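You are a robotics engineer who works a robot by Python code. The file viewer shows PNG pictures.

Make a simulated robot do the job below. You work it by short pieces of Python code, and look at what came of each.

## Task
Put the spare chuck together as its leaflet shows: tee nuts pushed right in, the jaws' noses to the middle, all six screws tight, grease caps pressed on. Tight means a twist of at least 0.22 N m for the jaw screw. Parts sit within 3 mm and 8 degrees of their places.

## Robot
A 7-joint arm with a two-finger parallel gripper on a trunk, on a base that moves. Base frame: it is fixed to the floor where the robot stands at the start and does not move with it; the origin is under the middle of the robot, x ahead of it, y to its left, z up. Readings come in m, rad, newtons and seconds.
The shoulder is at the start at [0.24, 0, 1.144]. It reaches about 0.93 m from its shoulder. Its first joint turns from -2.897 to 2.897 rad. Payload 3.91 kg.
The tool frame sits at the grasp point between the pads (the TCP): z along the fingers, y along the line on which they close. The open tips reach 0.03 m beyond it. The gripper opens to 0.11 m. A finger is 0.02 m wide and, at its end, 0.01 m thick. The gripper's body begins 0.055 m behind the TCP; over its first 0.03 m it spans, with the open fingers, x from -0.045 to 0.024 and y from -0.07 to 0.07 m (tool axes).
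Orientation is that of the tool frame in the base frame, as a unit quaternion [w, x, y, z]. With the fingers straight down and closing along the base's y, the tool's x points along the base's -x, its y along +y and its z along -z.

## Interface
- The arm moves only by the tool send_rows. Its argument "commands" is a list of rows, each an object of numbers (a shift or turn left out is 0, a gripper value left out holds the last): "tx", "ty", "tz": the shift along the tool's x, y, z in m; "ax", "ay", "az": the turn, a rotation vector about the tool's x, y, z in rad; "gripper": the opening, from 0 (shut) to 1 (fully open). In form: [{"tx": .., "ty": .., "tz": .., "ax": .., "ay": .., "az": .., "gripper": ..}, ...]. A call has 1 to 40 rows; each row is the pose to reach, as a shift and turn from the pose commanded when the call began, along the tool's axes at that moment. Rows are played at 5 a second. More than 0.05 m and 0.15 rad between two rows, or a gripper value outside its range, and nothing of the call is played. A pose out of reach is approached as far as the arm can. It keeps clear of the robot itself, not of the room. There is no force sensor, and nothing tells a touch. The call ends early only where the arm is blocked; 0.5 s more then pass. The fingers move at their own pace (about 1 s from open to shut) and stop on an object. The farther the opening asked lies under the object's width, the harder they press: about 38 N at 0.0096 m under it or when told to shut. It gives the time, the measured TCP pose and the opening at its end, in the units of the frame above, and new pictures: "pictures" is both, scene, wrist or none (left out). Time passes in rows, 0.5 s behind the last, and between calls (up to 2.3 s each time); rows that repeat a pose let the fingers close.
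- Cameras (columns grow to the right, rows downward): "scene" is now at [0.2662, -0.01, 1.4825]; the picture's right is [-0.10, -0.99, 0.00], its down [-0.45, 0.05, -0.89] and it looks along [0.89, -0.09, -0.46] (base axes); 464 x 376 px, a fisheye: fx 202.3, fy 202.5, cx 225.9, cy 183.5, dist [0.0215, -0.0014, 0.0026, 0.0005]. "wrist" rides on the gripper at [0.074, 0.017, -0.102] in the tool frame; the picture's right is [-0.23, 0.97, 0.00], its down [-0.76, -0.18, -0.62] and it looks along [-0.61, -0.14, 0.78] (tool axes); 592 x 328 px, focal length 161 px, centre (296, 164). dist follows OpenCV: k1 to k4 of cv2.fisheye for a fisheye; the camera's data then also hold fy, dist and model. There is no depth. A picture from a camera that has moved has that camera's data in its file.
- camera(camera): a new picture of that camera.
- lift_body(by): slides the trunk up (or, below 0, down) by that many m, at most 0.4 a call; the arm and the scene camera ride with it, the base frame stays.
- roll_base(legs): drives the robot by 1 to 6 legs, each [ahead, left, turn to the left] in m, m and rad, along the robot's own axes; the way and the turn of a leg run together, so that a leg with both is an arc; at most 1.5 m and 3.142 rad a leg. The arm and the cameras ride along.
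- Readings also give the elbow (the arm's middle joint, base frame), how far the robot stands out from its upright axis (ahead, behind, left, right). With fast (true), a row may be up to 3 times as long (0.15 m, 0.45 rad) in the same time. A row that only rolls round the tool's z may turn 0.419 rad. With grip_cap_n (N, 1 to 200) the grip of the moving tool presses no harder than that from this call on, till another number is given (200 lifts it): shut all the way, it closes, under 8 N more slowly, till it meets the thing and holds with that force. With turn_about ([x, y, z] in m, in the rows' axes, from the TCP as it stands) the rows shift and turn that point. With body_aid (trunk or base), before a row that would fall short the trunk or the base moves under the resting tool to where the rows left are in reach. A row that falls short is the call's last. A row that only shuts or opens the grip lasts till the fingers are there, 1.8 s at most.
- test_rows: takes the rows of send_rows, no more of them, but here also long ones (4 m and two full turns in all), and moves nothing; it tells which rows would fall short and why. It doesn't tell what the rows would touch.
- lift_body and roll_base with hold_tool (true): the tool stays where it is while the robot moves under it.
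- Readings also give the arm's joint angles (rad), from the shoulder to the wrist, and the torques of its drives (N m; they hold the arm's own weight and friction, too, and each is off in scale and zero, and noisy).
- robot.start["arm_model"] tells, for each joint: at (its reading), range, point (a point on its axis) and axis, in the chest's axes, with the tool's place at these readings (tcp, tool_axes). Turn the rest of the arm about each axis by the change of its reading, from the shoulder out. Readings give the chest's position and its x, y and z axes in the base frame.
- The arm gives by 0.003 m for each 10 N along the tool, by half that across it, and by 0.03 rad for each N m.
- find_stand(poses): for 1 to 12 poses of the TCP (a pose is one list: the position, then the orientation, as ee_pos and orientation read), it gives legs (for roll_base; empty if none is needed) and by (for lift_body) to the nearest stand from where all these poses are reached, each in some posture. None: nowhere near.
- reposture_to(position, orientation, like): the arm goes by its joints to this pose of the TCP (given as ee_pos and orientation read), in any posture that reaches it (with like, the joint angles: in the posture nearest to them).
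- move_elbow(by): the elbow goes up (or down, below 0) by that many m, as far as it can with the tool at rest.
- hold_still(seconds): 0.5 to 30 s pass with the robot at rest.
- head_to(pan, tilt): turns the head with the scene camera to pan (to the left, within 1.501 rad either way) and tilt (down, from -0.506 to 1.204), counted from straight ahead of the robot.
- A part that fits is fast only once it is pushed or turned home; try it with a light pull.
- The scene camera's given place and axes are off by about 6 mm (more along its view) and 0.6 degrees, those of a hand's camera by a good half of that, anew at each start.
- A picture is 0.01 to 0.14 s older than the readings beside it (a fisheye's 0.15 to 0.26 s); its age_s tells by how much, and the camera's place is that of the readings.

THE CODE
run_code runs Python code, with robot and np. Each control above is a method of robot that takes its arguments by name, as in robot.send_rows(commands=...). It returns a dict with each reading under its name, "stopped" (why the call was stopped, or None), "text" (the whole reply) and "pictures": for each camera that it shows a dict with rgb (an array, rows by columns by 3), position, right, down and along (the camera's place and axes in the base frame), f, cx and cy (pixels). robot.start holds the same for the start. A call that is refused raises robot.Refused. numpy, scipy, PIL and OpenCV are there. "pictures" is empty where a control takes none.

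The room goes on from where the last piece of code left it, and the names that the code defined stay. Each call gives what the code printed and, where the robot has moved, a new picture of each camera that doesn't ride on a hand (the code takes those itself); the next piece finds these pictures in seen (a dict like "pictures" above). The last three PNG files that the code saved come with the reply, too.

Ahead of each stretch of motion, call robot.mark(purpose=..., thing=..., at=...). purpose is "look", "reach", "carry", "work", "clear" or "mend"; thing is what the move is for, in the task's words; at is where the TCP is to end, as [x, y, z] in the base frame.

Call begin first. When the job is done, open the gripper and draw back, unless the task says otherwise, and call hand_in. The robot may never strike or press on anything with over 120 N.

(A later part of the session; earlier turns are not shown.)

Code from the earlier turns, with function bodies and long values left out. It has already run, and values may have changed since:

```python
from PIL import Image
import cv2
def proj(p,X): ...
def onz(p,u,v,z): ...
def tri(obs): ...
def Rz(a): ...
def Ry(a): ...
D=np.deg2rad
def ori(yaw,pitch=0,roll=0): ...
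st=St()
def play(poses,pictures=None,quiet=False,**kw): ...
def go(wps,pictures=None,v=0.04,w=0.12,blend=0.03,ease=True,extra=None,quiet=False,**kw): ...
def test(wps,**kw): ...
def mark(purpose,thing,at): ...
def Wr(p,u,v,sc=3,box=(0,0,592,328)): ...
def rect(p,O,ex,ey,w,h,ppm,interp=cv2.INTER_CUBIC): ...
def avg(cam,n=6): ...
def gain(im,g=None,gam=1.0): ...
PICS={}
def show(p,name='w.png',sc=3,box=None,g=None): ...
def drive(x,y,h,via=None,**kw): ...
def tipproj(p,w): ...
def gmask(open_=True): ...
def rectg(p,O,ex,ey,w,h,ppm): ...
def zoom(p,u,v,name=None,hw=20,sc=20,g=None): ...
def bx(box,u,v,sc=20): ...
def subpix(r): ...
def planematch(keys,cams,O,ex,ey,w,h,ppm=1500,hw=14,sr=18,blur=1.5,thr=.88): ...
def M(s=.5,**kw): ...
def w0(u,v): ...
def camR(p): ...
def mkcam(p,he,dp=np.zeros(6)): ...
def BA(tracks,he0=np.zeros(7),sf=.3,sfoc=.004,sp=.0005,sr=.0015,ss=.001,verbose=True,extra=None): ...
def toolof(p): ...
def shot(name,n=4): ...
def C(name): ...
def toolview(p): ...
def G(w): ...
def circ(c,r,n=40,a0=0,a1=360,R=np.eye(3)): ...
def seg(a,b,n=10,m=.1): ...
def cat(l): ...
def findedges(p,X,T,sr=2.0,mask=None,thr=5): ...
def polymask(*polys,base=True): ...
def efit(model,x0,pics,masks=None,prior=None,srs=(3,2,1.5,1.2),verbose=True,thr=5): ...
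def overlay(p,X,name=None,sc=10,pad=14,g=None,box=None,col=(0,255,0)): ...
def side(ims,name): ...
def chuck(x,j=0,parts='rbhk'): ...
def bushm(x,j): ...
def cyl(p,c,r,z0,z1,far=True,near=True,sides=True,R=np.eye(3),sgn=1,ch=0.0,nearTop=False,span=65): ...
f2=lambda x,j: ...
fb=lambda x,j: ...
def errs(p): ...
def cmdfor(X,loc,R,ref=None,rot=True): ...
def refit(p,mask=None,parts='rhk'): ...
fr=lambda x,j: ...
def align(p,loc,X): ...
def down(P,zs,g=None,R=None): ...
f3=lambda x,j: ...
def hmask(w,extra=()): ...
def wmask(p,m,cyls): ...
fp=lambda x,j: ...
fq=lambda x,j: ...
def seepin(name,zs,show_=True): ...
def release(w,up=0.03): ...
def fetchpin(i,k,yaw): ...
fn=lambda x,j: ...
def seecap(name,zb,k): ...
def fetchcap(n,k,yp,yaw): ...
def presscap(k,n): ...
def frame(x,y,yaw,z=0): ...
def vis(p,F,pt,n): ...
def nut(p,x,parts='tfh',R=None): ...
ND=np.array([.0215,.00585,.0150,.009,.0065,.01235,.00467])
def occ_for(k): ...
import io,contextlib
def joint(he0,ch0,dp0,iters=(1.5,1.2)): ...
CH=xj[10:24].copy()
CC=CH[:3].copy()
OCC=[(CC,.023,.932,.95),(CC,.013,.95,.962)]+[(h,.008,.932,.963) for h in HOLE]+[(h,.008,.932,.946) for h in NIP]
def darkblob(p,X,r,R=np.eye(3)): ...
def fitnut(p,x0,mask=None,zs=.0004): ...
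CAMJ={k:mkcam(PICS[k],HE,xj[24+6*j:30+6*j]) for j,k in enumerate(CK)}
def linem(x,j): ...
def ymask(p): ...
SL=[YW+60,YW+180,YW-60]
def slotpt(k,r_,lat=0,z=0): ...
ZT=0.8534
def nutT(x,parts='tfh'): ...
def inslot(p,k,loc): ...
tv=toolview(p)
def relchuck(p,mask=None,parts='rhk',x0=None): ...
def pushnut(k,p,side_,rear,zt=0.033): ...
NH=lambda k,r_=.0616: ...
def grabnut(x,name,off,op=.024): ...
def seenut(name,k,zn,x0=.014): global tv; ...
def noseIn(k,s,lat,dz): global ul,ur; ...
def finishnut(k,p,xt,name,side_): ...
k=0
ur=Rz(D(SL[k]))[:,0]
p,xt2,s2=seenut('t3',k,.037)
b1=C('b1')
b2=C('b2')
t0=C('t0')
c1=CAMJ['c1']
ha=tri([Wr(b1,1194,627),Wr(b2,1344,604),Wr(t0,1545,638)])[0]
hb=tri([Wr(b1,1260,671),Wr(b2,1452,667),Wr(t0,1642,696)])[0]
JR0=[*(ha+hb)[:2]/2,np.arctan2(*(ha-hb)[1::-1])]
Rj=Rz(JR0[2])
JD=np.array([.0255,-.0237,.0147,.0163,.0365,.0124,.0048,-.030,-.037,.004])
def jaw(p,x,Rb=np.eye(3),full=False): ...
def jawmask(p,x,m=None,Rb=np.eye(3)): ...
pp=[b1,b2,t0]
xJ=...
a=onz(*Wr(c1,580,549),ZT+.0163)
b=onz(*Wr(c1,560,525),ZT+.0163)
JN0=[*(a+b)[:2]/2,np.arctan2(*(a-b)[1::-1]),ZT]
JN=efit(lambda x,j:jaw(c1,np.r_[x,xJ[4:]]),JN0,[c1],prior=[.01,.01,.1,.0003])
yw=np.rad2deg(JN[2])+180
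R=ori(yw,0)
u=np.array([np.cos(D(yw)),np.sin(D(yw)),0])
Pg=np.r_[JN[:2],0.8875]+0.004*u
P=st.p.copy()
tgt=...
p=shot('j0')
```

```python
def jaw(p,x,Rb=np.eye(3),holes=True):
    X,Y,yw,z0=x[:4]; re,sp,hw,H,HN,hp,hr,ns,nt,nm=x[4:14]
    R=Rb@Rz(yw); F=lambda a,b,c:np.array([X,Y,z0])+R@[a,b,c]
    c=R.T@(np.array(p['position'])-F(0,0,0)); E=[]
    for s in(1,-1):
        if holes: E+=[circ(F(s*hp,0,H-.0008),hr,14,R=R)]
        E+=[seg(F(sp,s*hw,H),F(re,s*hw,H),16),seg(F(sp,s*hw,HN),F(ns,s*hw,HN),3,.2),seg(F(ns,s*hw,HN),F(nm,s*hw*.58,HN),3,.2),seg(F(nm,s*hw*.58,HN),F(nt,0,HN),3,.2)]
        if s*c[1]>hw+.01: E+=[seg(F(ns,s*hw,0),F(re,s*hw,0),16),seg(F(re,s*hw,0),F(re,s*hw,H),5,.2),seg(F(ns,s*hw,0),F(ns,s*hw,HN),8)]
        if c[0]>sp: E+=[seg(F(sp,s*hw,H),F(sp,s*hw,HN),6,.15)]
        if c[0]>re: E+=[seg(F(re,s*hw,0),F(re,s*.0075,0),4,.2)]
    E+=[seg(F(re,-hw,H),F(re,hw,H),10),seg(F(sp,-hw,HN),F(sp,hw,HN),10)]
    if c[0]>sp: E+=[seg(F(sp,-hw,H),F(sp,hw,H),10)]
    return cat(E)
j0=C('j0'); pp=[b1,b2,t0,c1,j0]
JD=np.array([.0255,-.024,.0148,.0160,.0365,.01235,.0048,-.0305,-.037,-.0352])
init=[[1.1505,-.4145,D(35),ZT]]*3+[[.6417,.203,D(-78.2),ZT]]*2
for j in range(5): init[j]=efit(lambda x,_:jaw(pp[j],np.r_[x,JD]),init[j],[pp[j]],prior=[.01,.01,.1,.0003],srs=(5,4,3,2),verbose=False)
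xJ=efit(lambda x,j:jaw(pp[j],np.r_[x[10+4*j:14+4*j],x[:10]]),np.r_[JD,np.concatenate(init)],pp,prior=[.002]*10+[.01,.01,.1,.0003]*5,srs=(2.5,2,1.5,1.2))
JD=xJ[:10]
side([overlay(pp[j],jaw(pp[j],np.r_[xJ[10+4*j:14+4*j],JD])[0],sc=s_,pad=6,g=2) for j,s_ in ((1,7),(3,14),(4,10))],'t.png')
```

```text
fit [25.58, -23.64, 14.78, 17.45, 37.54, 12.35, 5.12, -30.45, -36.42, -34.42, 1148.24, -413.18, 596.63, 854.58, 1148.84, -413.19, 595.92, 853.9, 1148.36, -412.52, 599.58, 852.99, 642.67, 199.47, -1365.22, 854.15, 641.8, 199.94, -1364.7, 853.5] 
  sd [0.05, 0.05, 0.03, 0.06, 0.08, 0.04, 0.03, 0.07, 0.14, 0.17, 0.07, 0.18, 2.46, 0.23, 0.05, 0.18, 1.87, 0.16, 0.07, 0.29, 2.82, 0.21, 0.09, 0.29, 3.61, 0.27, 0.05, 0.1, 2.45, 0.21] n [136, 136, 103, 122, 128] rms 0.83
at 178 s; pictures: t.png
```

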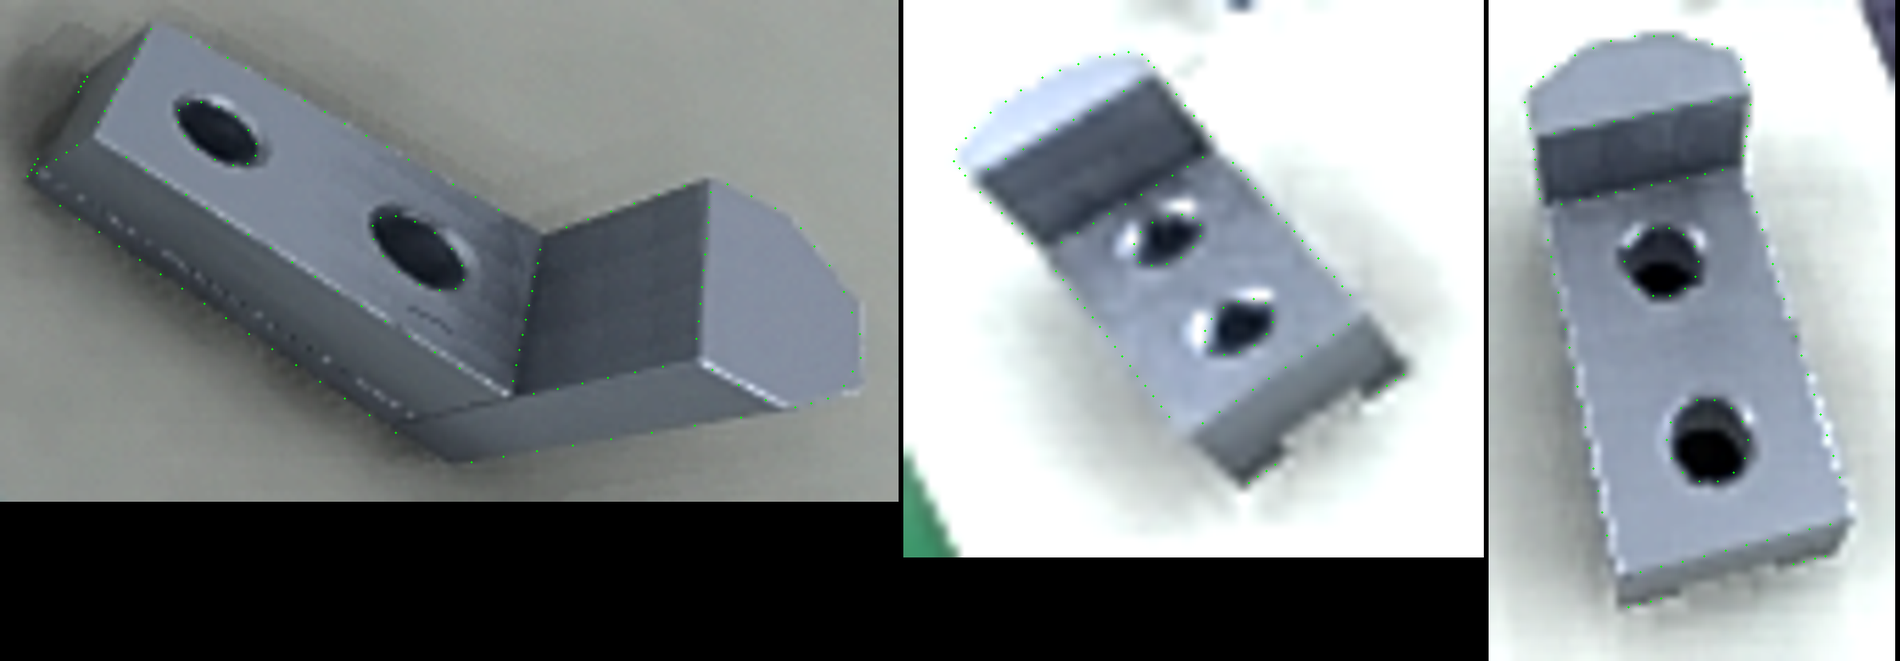

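```python
def grabjaw(x,name,flip):
    yw=np.rad2deg(x[2])+(180 if flip else 0); R=ori(yw,0); u=np.array([np.cos(x[2]),np.sin(x[2]),0])
    P,Rc=cmdfor(np.r_[x[:2],0.887]-0.005*u,[0,0,0],R,PICS[name])
    mark('reach','jaw',P)
    r=play(down(P,[0.928,0.909,0.895,P[2]],G(.046),Rc)+[(P,Rc,0.0)])
    assert .027<r['grip_width']<.031
    p=shot(name+'g'); return (p['tcp'][2]+r['ee_pos'][2])/2-ZT
zj=grabjaw(xJ[26:30],'j0',True); print(zj)
ZB=CH[8]-CH[2]
k=2; R=ori(SL[k]+180,0); T=slotpt(k,.0616-.005,0,ZB+zj+.009)+[.001,-0.0005,0]
tgt=[(st.p+[0,0,0.09],st.R,0.0,0.03),(st.p+[0.02,-0.03,0.145],ori(106,0),0.0),(T+[0,0,0.045],R,0.0),(T,R,0.0,0.02)]
test(tgt,blend=0.035)
mark('carry','jaw',slotpt(k,.0566,0,ZB+zj))
r=go(tgt,blend=0.035)
def seejaw(name,k,zj,flip,x0=None):
    global tv
    m=hmask(.0295)
    p=shot(name); tv=toolview(p); Rb=np.diag([1.,-1,-1])
    x0=x0 if x0 is not None else [.005 if flip else -.005,0,0 if flip else np.pi,zj]
    xt=efit(lambda x,j:jaw(tv,np.r_[x[:4],JD],Ry(x[4])@Rb),[*x0[:4],0],[tv],[jawmask(tv,x0,hmask(.0295+.002),Rb)],prior=[.003,.0003,.005,.0005,.008],srs=(3,2,1.5,1.2))
    Rj=Ry(xt[4])@Rb@Rz(xt[2]); o=np.array([xt[0],xt[1],xt[3]])
    pts=np.array([o+Rj@[a,s*.016,h] for a,h in[(.027,0),(.027,.019),(-.038,0),(-.038,.039),(-.023,.039)] for s in(1,-1)])
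    cv2.fillConvexPoly(m,cv2.convexHull(np.round(proj(tv,pts)).astype(np.int32)),0)
    p=refit(p,wmask(p,m,OCC),'rk')
    s=inslot(p,k,o); a=np.rad2deg(np.arctan2(*(Rz(-D(SL[k]))@p['R']@Rj[:,0])[1::-1])); print('jaw in slot frame',np.round(s*1e3,2),'yaw',round(a,2))
    Xa=np.vstack([jaw(tv,np.r_[xt[:4],JD],Ry(xt[4])@Rb)[0],(chuck(CH,0,'rk')[0]-p['tcp'])@p['R']])
    overlay(tv,Xa,'o.png',sc=7,box=(190,50,400,200))
    return p,xt,s,a
p,xt,s,a=seejaw('j2',k,zj,True)
```

```text
t 180.2 pos [0.6421 0.2036 0.889 ] err mm [-0.7  0.6  1.2] rot err deg [ 0.01 -0.04 -0.04] grip 0.0298 stopped None
   q [-0.028, 1.485, -1.689, 2.11, 1.436, -1.508, 0.492] tau [0.54, 10.07, 10.25, 0.64, 0.1, -0.02, -0.04] elbow [0.8469, -0.0955, 1.1175]
j0g tcp(cam) [0.6403 0.2039 0.8875] minus cmd mm [-2.4  0.8 -0.3] deg [-0.02  0.11 -0.03]
0.03484603253873042
every row is in reach
t 183.3 pos [ 0.7855 -0.0268  0.9891] err mm [-1.  -0.1  1.5] rot err deg [-0.31 -0.1   0.2 ] grip 0.0299 stopped None
   q [0.812, 1.611, -1.417, 2.382, 1.709, -1.651, -0.525] tau [0.61, 8.82, 10.07, -1.26, 0.0, 0.08, -0.04] elbow [0.7995, -0.3818, 1.1606]
j2 tcp(cam) [ 0.7852 -0.0247  0.9887] minus cmd mm [-1.3  2.   1. ] deg [-0.28 -0.18  0.17]
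fit [4.95, 0.47, -0.22, 33.72, -2.88] 
  sd [0.12, 0.06, 2.16, 0.14, 3.67] n [78] rms 0.9
chuck seen minus model mm [ 0.95  0.21 -0.38] deg 0.0
   true tcp [ 0.7842 -0.0249  0.989 ] minus cmd mm [-2.24  1.81  1.4 ]
jaw in slot frame [59.96 -0.67 23.89] yaw 0.16
at 183 s; pictures: scene, o.png
```

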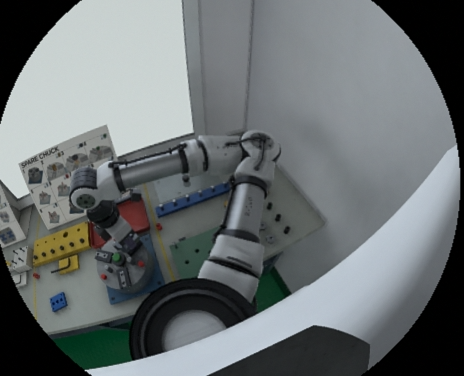

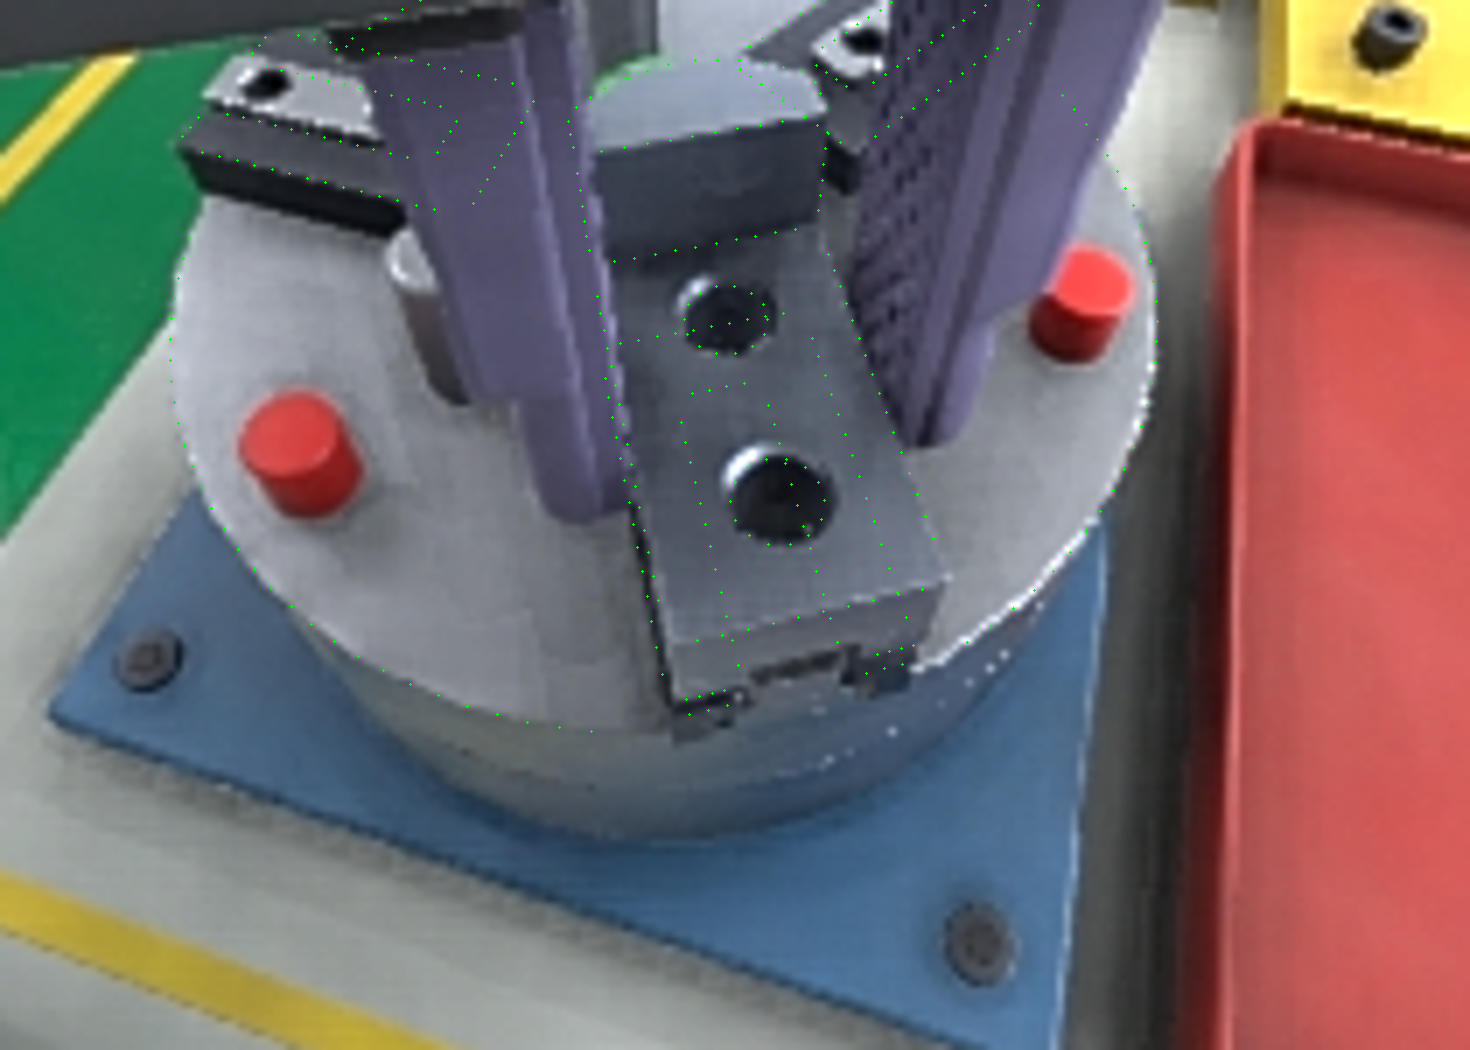

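```python
NR={}
for kk,nm in ((2,'m4b'),(0,'t4b'),(1,'n5')):
    q=C(nm); q=refit(q,wmask(q,hmask(.03),OCC),'rk')
    x=efit(lambda x,j:nut(q,np.r_[slotpt(kk,x[0],x[1])[:2],D(SL[kk])+x[2],CC[2]+x[3],ND],'th'),[.0616,0,0,0],[q],[hmask(.03)],prior=[.003,.001,.01,.0002]); NR[kk]=x
k=2; ur=Rz(D(SL[k]))[:,0]; ul=Rz(D(SL[k]))[:,1]
P=st.p+(.0616-s[0])*ur-s[1]*ul; dz=s[2]-ZB
r=play(down(P,[P[2]-.003,P[2]-.007,P[2]-dz+.0012],0.))
p,xt2,s2,a2=seejaw('j3',k,zj,True,xt)
```

```text
chuck seen minus model mm [ 0.73 -0.14 -0.49] deg -0.12
   true tcp [ 0.7919 -0.0683  0.9664] minus cmd mm [ 0.66 -2.58  1.41]
fit [61.37, 0.42, 5.85, 0.19] 
  sd [0.06, 0.04, 3.11, 0.19] n [57] rms 1.07
chuck seen minus model mm [ 0.13 -0.35 -0.13] deg 0.04
   true tcp [0.8063 0.0983 0.9654] minus cmd mm [0.51 5.17 0.57]
fit [62.12, -0.31, -15.8, 0.11] 
  sd [0.06, 0.05, 3.97, 0.19] n [54] rms 1.37
chuck seen minus model mm [-1.15 -0.04 -0.26] deg 0.01
   true tcp [0.6568 0.0282 0.9645] minus cmd mm [-1.36  1.58  1.05]
fit [61.3, -1.24, -6.19, 0.0] 
  sd [0.22, 0.09, 4.57, 0.2] n [39] rms 0.65
t 184.4 pos [ 0.7868 -0.0271  0.9789] err mm [-1.2  0.5  1.6] rot err deg [-0.26 -0.    0.2 ] grip 0.0299 stopped None
   q [0.815, 1.597, -1.445, 2.384, 1.679, -1.642, -0.529] tau [0.22, 8.62, 9.05, -0.95, 0.28, 0.03, -0.09] elbow [0.797, -0.3873, 1.1563]
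j3 tcp(cam) [ 0.7864 -0.0255  0.9787] minus cmd mm [-1.6  2.1  1.4] deg [-0.28 -0.1   0.18]
fit [5.04, 0.55, 2.16, 33.45, -3.38] 
  sd [0.12, 0.06, 2.25, 0.14, 3.64] n [80] rms 0.88
chuck seen minus model mm [ 0.98 -0.37 -0.13] deg 0.02
   true tcp [ 0.7854 -0.0252  0.9788] minus cmd mm [-2.64  2.48  1.55]
jaw in slot frame [60.88 -0.02 13.95] yaw 0.28
at 184 s; pictures: scene, o.png
```

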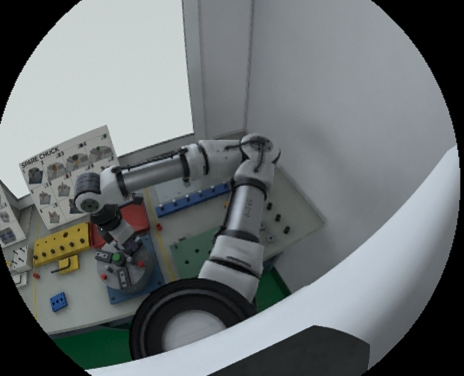

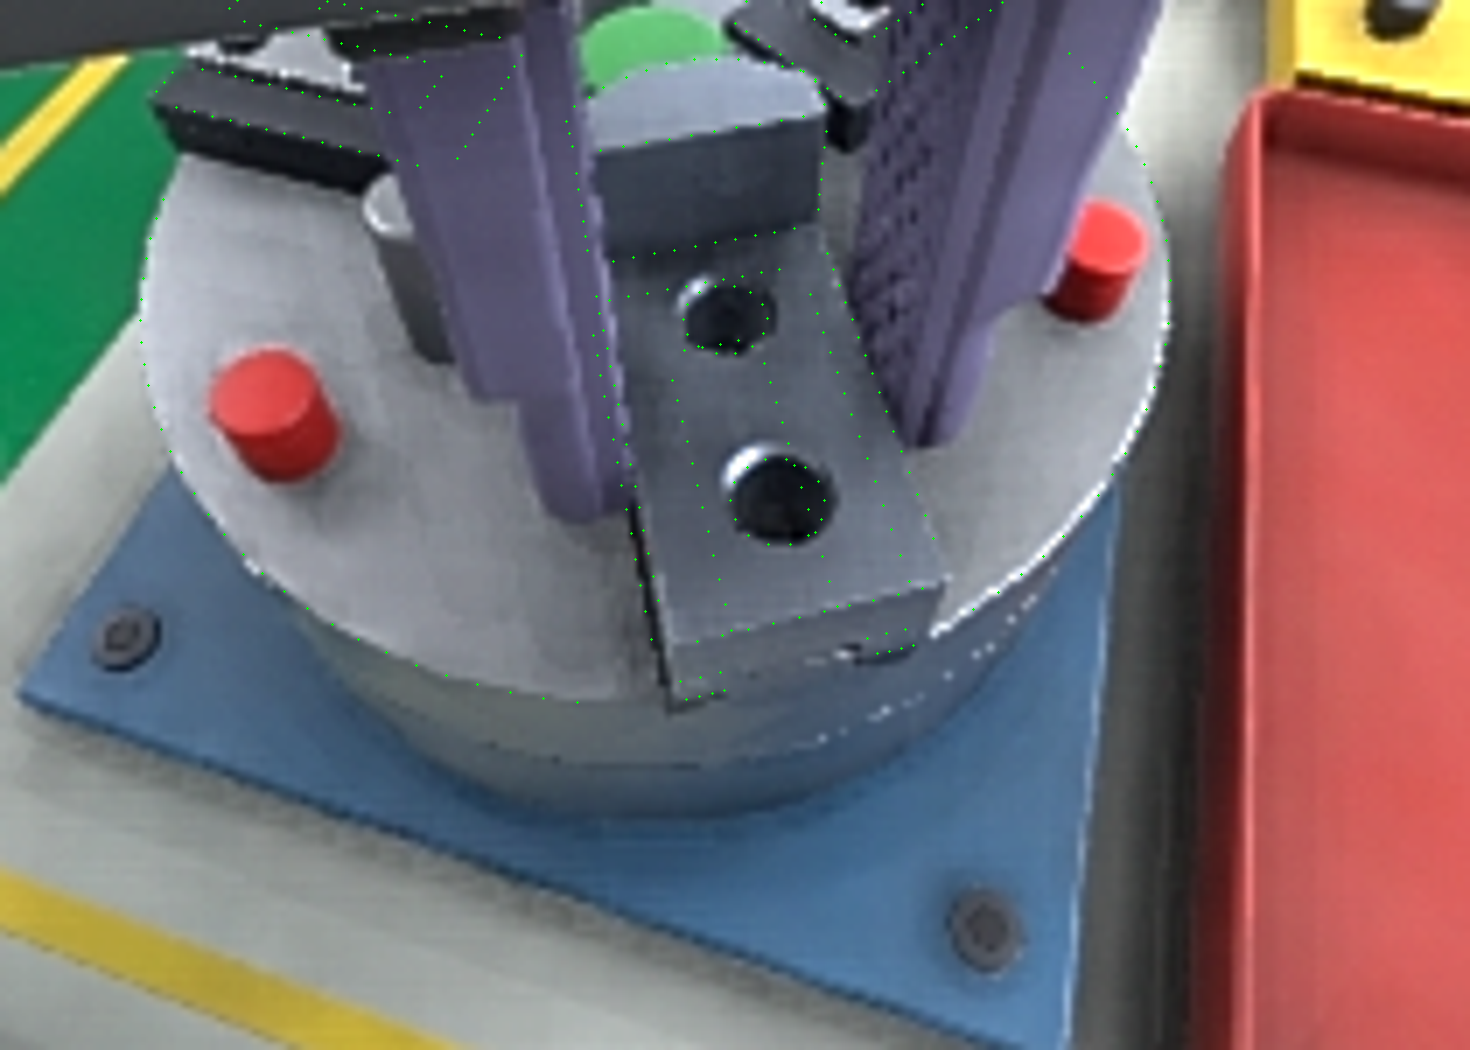

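```python
P=st.p+.0007*ur
r=play(down(P,[P[2]-.0005,P[2]-.0027],0.))
p,xt2,s2,a2=seejaw('j4',k,zj,True,xt2)
```

```text
t 185.0 pos [ 0.787  -0.0273  0.9788] err mm [-1.4  0.9  4.2] rot err deg [0.2  0.15 0.2 ] grip 0.0299 stopped None
   q [0.819, 1.592, -1.445, 2.381, 1.681, -1.641, -0.536] tau [0.96, 8.21, 5.94, -1.2, -0.41, -0.21, -0.05] elbow [0.7958, -0.3861, 1.1525]
j4 tcp(cam) [ 0.7857 -0.0245  0.9785] minus cmd mm [-2.7  3.7  3.9] deg [-0.05  0.21  0.28]
fit [5.1, 0.5, 5.28, 33.38, -3.63] 
  sd [0.12, 0.06, 2.27, 0.14, 3.68] n [80] rms 0.87
chuck seen minus model mm [ 0.04  0.77 -0.09] deg -0.0
   true tcp [ 0.7856 -0.0252  0.9786] minus cmd mm [-2.79  2.96  3.97]
jaw in slot frame [60.95  0.15 13.71] yaw 0.58
at 185 s; pictures: scene, o.png
```

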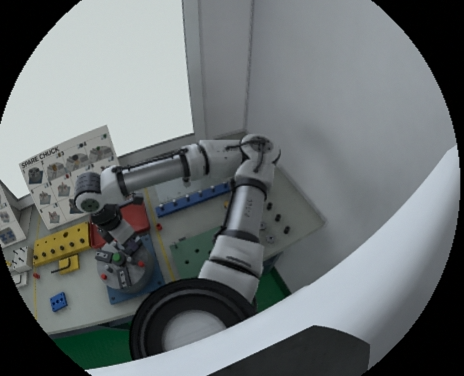

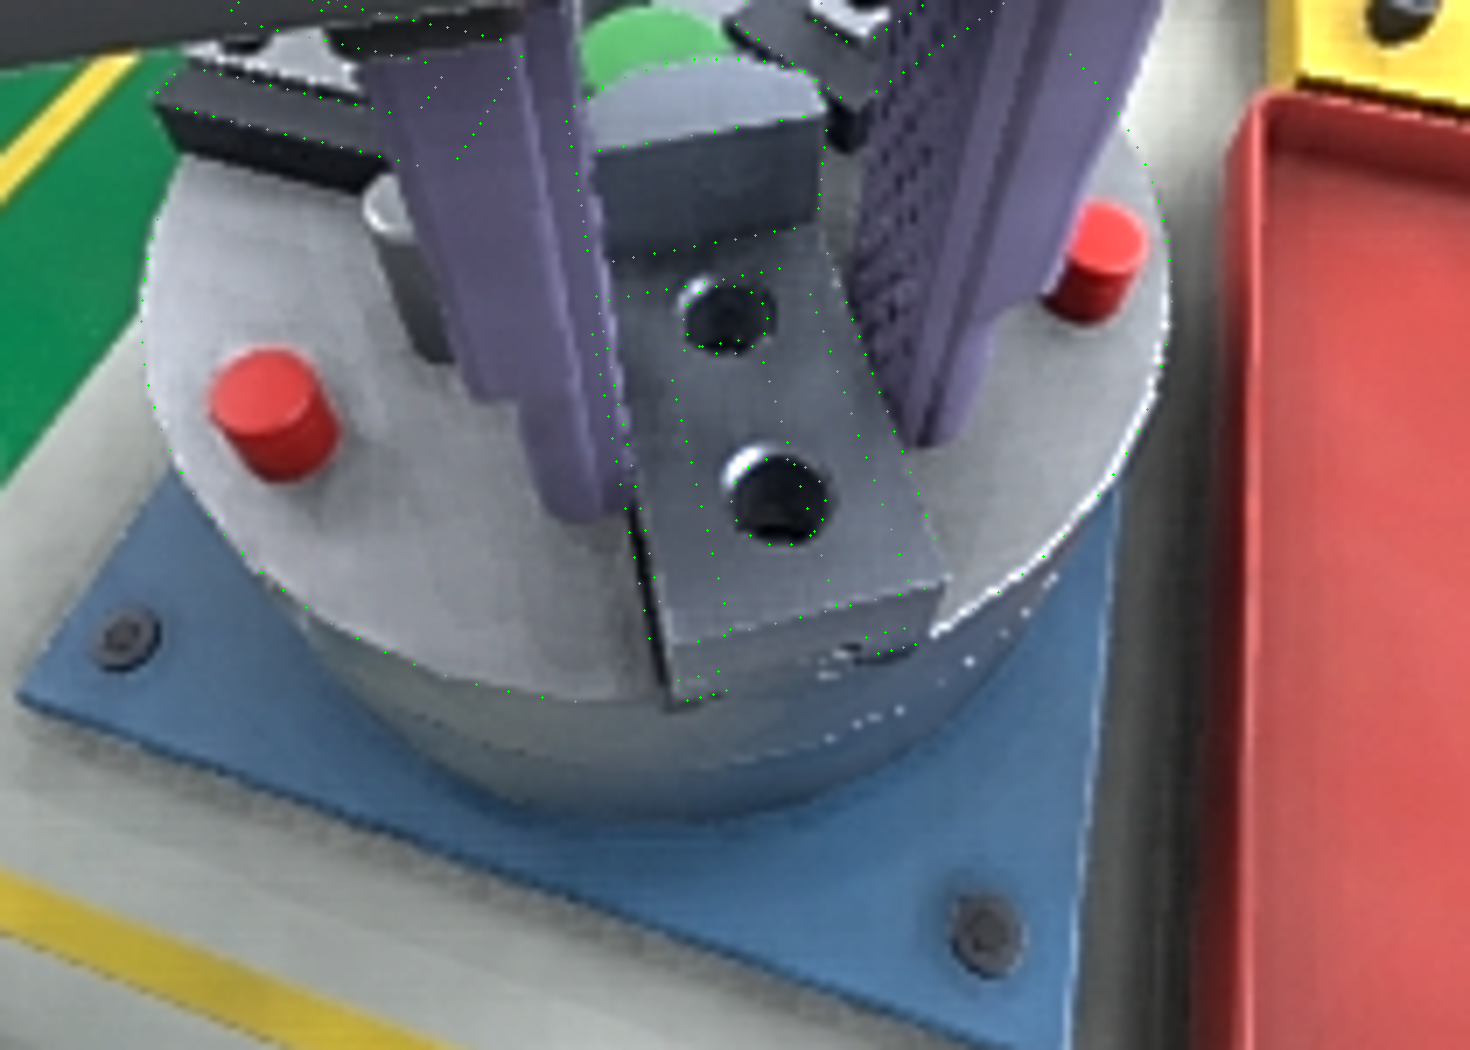

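```python
P=st.p+.0002*ur
r=play(down(P,[0.9776],0.))
p,xt2,s2,a2=seejaw('j5',k,zj,True,xt2)
```

```text
t 185.4 pos [ 0.7872 -0.026   0.9791] err mm [-1.3  2.4  1.5] rot err deg [0.05 0.1  0.2 ] grip 0.0299 stopped None
   q [0.819, 1.593, -1.443, 2.382, 1.681, -1.642, -0.534] tau [0.37, 9.33, 9.45, -1.18, -0.25, -0.44, -0.01] elbow [0.7958, -0.3861, 1.1525]
j5 tcp(cam) [ 0.7861 -0.0245  0.9784] minus cmd mm [-2.5  3.8  0.8] deg [-0.14  0.15  0.27]
fit [5.03, 0.43, 6.87, 33.44, -4.53] 
  sd [0.12, 0.06, 2.27, 0.14, 3.67] n [79] rms 0.89
chuck seen minus model mm [0.26 0.75 0.05] deg 0.05
   true tcp [ 0.7858 -0.0253  0.9784] minus cmd mm [-2.75  3.05  0.77]
jaw in slot frame [61.09  0.3  13.47] yaw 0.61
at 185 s; pictures: scene, o.png
```

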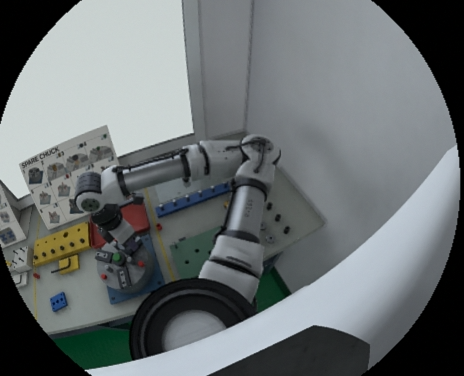

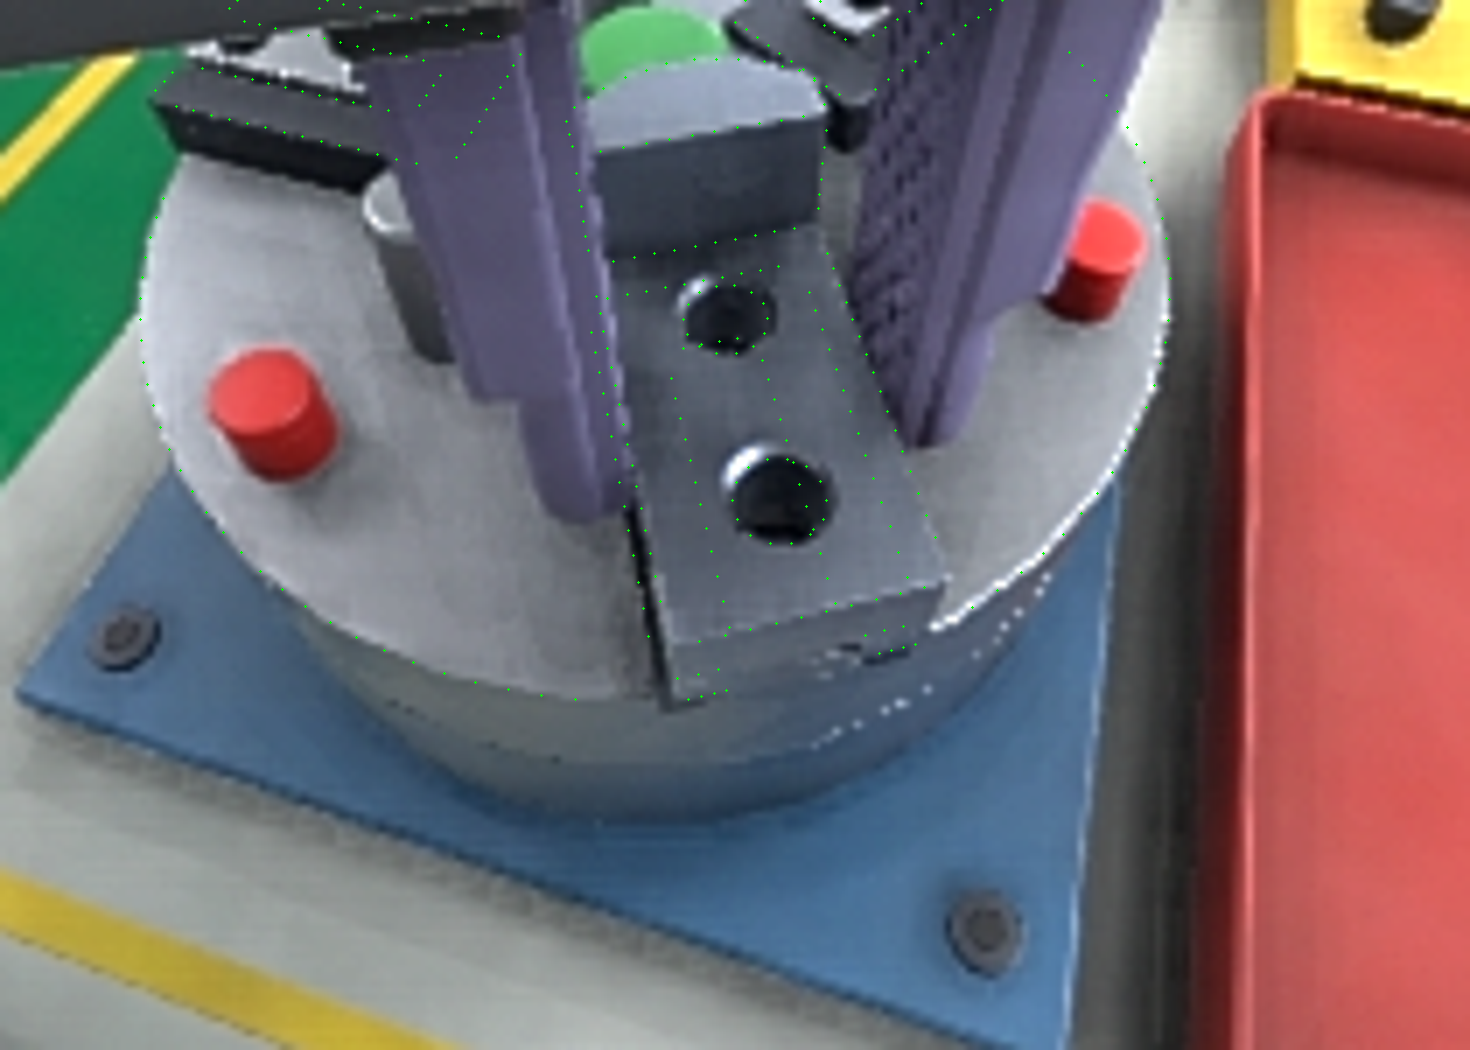

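```python
P=st.p+.0005*ur
r=play(down(P,[0.9781],0.)+down(P,[0.9781],0.))
p,xt2,s2,a2=seejaw('j6',k,zj,True,xt2)
```

```text
t 186.0 pos [ 0.7896 -0.0276  0.9785] err mm [0.8 1.2 0.4] rot err deg [0.05 0.1  0.1 ] grip 0.0299 stopped None
   q [0.822, 1.592, -1.443, 2.382, 1.681, -1.644, -0.538] tau [-0.37, 9.22, 10.28, -0.85, 0.08, -0.09, -0.03] elbow [0.7965, -0.3871, 1.1535]
j6 tcp(cam) [ 0.7869 -0.0277  0.9792] minus cmd mm [-2.   1.1  1.1] deg [-0.1   0.08  0.14]
fit [5.17, 0.44, 7.28, 33.31, -2.04] 
  sd [0.2, 0.06, 2.32, 0.2, 5.04] n [74] rms 0.92
chuck seen minus model mm [ 0.35 -1.05  0.44] deg 0.02
   true tcp [ 0.7865 -0.0267  0.9788] minus cmd mm [-2.32  2.11  0.68]
jaw in slot frame [62.75  0.09 14.02] yaw 0.54
at 186 s; pictures: scene, o.png
```

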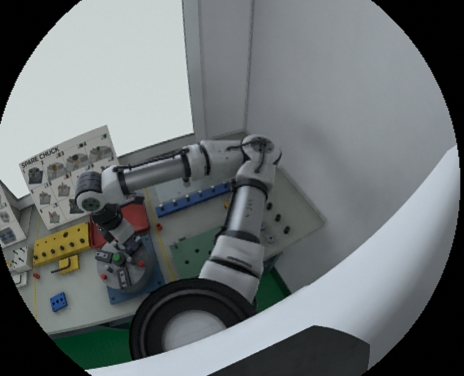

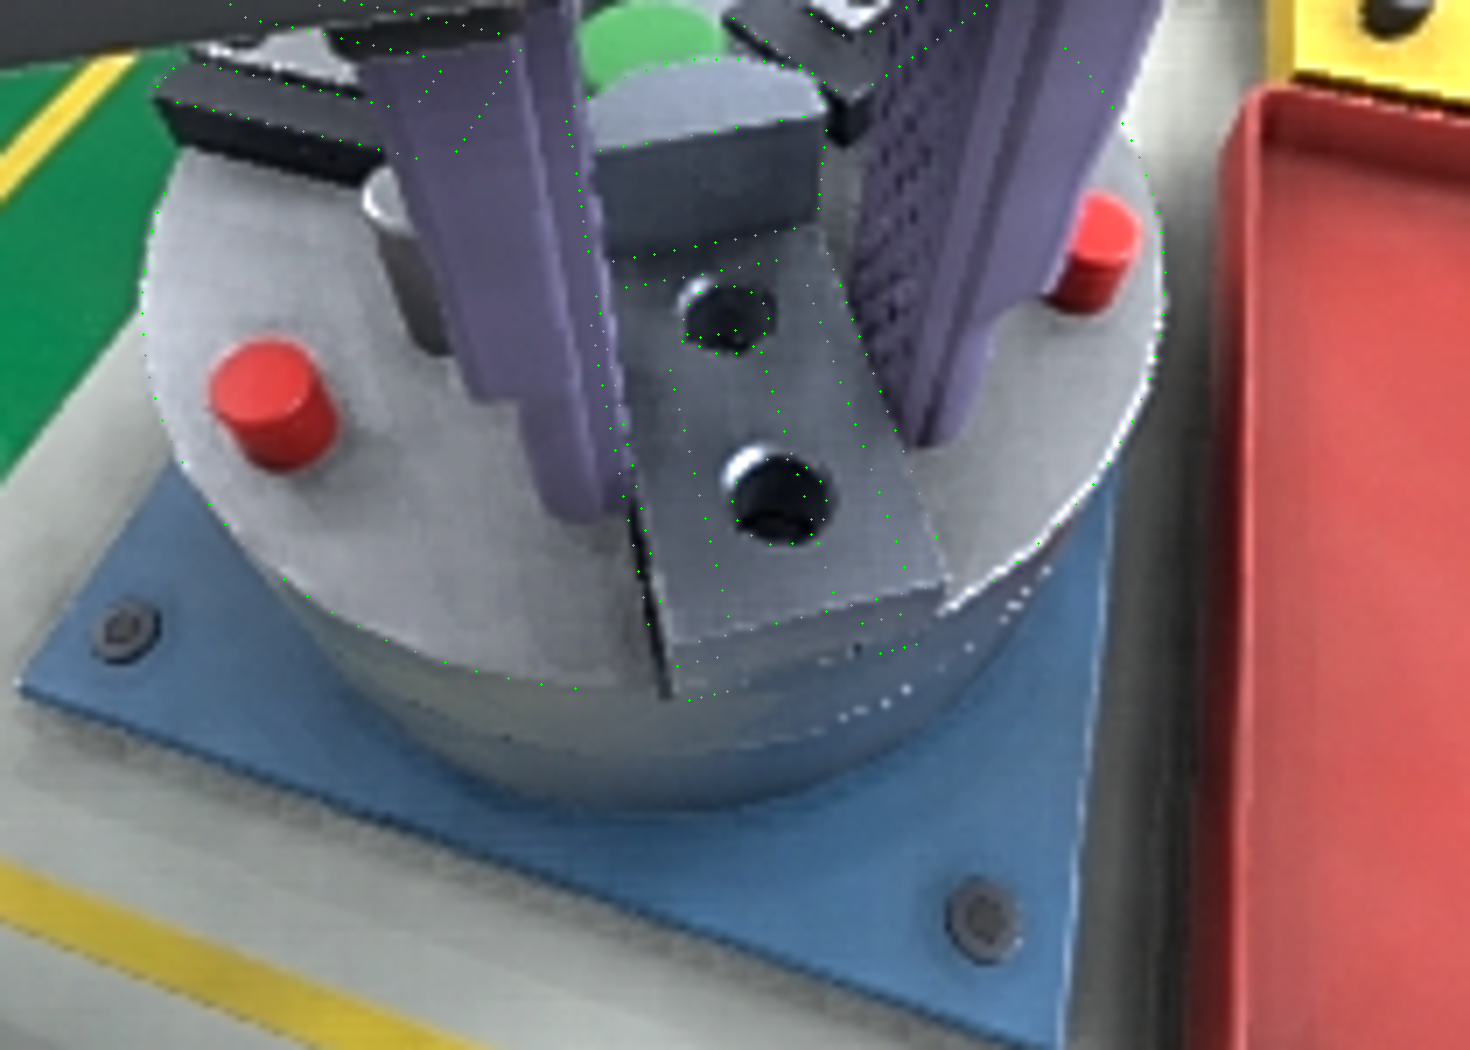

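```python
def jawW(p,k,mask,z=None,x0=(.0616,0,0),zs=.0001,show_=None):
    "jaw on slot k in the world: r, lateral, yaw, height over the block"
    f=lambda x,j:jaw(p,np.r_[slotpt(k,x[0],x[1])[:2],D(SL[k])+x[2],CH[8]+x[3],JD])
    m=jawmask(p,np.r_[slotpt(k,.0616)[:2],D(SL[k]),CH[8]],mask)
    x=efit(f,[*x0,z or 0],[p],[m],prior=[.003,.002,.02,zs],srs=(2.5,2,1.5,1.2))
    if show_: overlay(p,f(x,0)[0],show_,sc=8,pad=12)
    return x
def quiet(f,*a,**k):
    with contextlib.redirect_stdout(io.StringIO()): return f(*a,**k)
def jm(p,k):
    m=hmask(p['gw']); pts=np.array([slotpt(k,.0616+a,s*.016,ZB+h) for a,h in[(.028,-.012),(.028,.019),(-.038,0),(-.038,.039),(-.023,.039)] for s in(1,-1)])
    cv2.fillConvexPoly(m,cv2.convexHull(np.round(proj(p,pts)).astype(np.int32)),0); return m
for nm,z in (('j4',0),('j5',0),('j6',.0003)):
    q=C(nm); q=quiet(refit,q,wmask(q,jm(q,2),OCC),'rk'); print(nm,inslot(q,2,[0,0,0])*1e3); jawW(q,2,hmask(.0315),z,zs=.00002)
```

```text
j4 [55.8734  0.7451 47.1396]
fit [60.28, 0.48, 11.28, 0.01] 
  sd [0.05, 0.06, 2.77, 0.02] n [76] rms 1.18
j5 [56.0273  0.8796 47.0509]
fit [60.41, 0.65, 8.02, 0.01] 
  sd [0.05, 0.06, 2.83, 0.02] n [75] rms 1.16
j6 [57.5565  0.6144 47.3947]
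fit [61.76, 0.44, 5.0, 0.31] 
  sd [0.06, 0.06, 2.91, 0.02] n [73] rms 1.21
at 186 s; pictures: none, as the robot has not moved
```

```python
P=st.p-.0003*ur+[0,0,-.0006]
mark('clear','jaw',P+[0,0,.04])
r=play([(P,st.R,0.)]+[(P,st.R,G(.044))]*3+down(P,[P[2]+.01,P[2]+.03],G(.046)))
p=shot('j7'); p=refit(p,wmask(p,jm(p,2),OCC),'rk'); JW={2:jawW(p,2,hmask(.048),show_='o.png')}
JRx=xJ[14:18]; yw=np.rad2deg(JRx[2]); R=ori(yw,0); u=np.array([np.cos(JRx[2]),np.sin(JRx[2]),0])
Pg=np.r_[JRx[:2],0.887]-0.005*u
tgt=[(st.p+[0.01,-0.01,0.035],ori(122,0),G(.05),0.03),(Pg+[-0.04,0.04,0.125],R,G(.05)),(Pg+[0,0,0.058],R,G(.05),0.03)]
test(tgt+[(Pg,R,G(.05))],blend=0.035)
```

```text
t 188.0 pos [ 0.7864 -0.0272  1.0076] err mm [-2.3  1.3  0.1] rot err deg [ 0.1  -0.05  0.2 ] grip 0.0456 stopped None
   q [0.815, 1.62, -1.361, 2.37, 1.756, -1.681, -0.532] tau [0.38, 8.43, 8.82, -1.48, 0.05, 0.0, -0.07] elbow [0.7968, -0.3877, 1.1673]
j7 tcp(cam) [ 0.7853 -0.0273  1.008 ] minus cmd mm [-3.4  1.2  0.5] deg [-0.09 -0.12  0.18]
chuck seen minus model mm [-0.2  -1.04 -0.15] deg 0.03
   true tcp [ 0.7855 -0.0263  1.0082] minus cmd mm [-3.19  2.25  0.67]
fit [61.81, 0.5, 16.35, 0.26] 
  sd [0.07, 0.06, 3.03, 0.09] n [111] rms 1.36
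every row is in reach
at 188 s; pictures: scene, o.png
```

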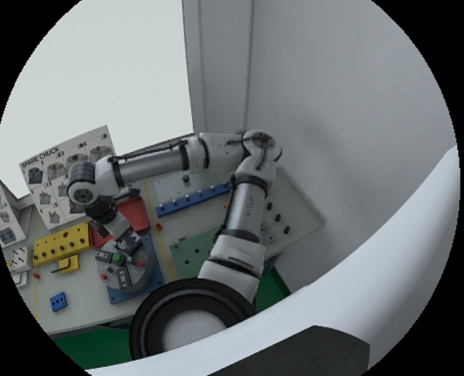

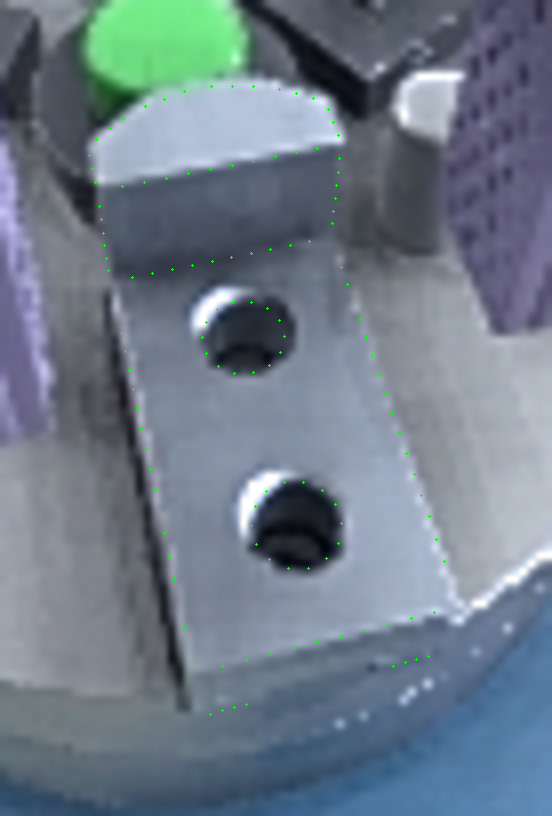

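```python
mark('reach','jaw',Pg)
r=go(tgt,blend=0.035)
p=shot('jr0')
x=efit(lambda x,_:jaw(p,np.r_[x,JD]),np.r_[JRx[:3],ZT],[p],[jawmask(p,JRx,hmask(.05))],prior=[.01,.01,.1,.0003],srs=(4,3,2,1.5))
overlay(p,jaw(p,np.r_[x,JD])[0],'t.png',sc=10,pad=20,g=2);
```

```text
t 192.2 pos [ 1.1433 -0.415   0.9467] err mm [-1.4  1.   1.7] rot err deg [0.01 0.36 0.19] grip 0.0497 stopped None
   q [0.878, 1.546, -1.491, 0.826, 1.499, -1.618, -0.531] tau [1.07, 16.08, 7.68, 0.39, -0.02, 0.08, 0.0] elbow [0.7815, -0.4056, 1.1372]
jr0 tcp(cam) [ 1.1441 -0.4158  0.9439] minus cmd mm [-0.6  0.2 -1.1] deg [0.02 0.34 0.15]
fit [1147.62, -416.79, 604.43, 853.7] 
  sd [0.14, 0.07, 3.37, 0.25] n [68] rms 0.94
at 192 s; pictures: scene, t.png
```

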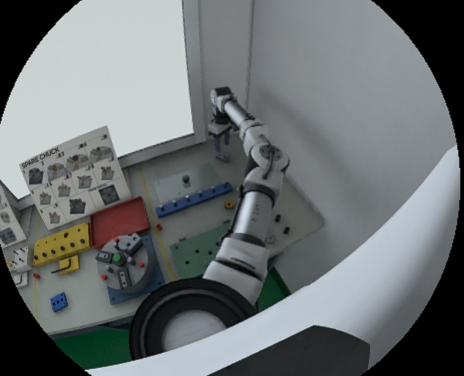

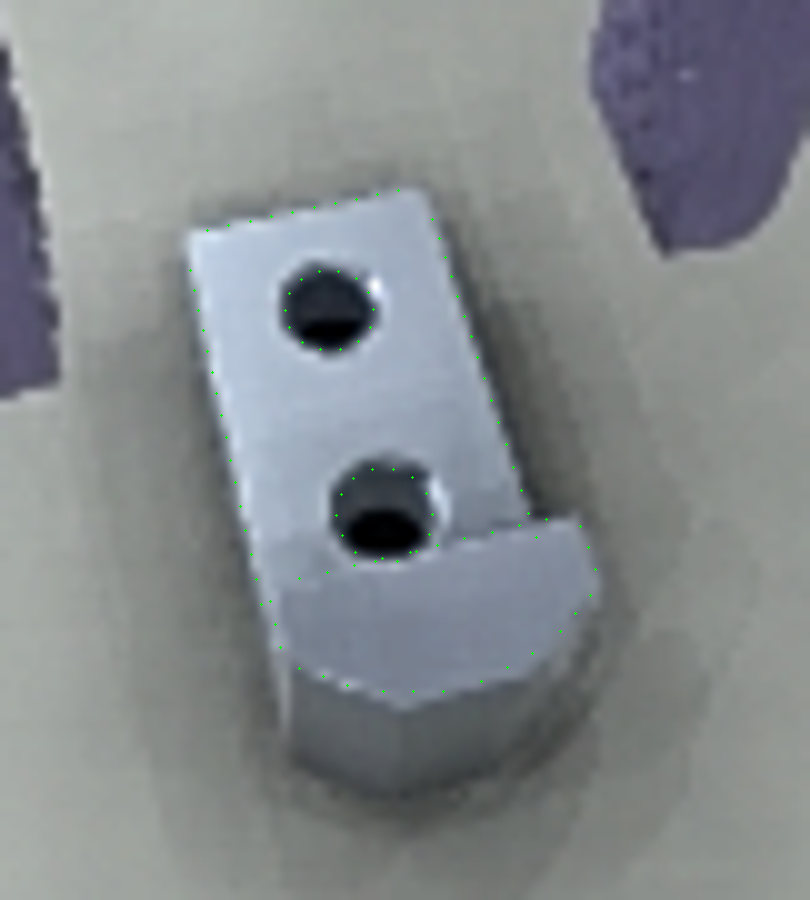

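```python
zj=grabjaw(x,'jr0',False); print(zj)
k=0; R=ori(SL[k],0); T=slotpt(k,.0619-.005,0,ZB+zj+.008)+[.002,-0.001,0]
tgt=[(st.p+[0,0,0.08],st.R,0.0,0.03),(st.p+[-0.08,0.09,0.16],ori(42,0),0.0),(T+[0,0,0.06],R,0.0),(T,R,0.0,0.02)]
mark('carry','jaw',slotpt(k,.0566,0,ZB+zj))
r=go(tgt,blend=0.035)
def jawocc(k): return [(slotpt(k,.0616+a),.019,CH[8],CH[8]+h) for a,h in((-.03,.039),(-.012,.019),(0,.019),(.013,.019))]
OCC+=jawocc(2)
p,xt,s,a=seejaw('jr2',k,zj,False)
```

```text
t 194.2 pos [ 1.1437 -0.4183  0.8891] err mm [-0.4  1.5  1. ] rot err deg [-0.2   0.28 -0.15] grip 0.0296 stopped None
   q [0.88, 1.491, -1.553, 0.817, 1.497, -1.525, -0.538] tau [0.3, 17.23, 8.56, -0.04, 0.01, -0.03, -0.03] elbow [0.7816, -0.4064, 1.1145]
jr0g tcp(cam) [ 1.1441 -0.4179  0.8889] minus cmd mm [0.  2.  0.8] deg [-0.15  0.25 -0.19]
0.03561577184330755
t 199.2 pos [0.7742 0.0705 0.988 ] err mm [-0.9  0.2  0.6] rot err deg [-0.29  0.22  0.24] grip 0.0296 stopped None
   q [0.506, 1.717, -1.489, 2.231, 1.742, -1.548, 0.672] tau [1.02, 9.48, 10.95, -1.44, 0.11, 0.03, -0.08] elbow [0.8412, -0.2881, 1.1947]
jr2 tcp(cam) [0.7743 0.0732 0.9873] minus cmd mm [-0.8  2.9 -0.1] deg [-0.33  0.27  0.16]
fit [-4.17, 0.05, 3139.35, 34.94, -9.03] 
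  sd [0.32, 0.1, 3.52, 0.38, 3.39] n [36] rms 0.69
chuck seen minus model mm [0.23 1.54 0.36] deg -0.07
   true tcp [0.774  0.0717 0.987 ] minus cmd mm [-1.04  1.42 -0.44]
jaw in slot frame [61.57 -0.58 20.54] yaw 0.1
at 199 s; pictures: scene, o.png
```

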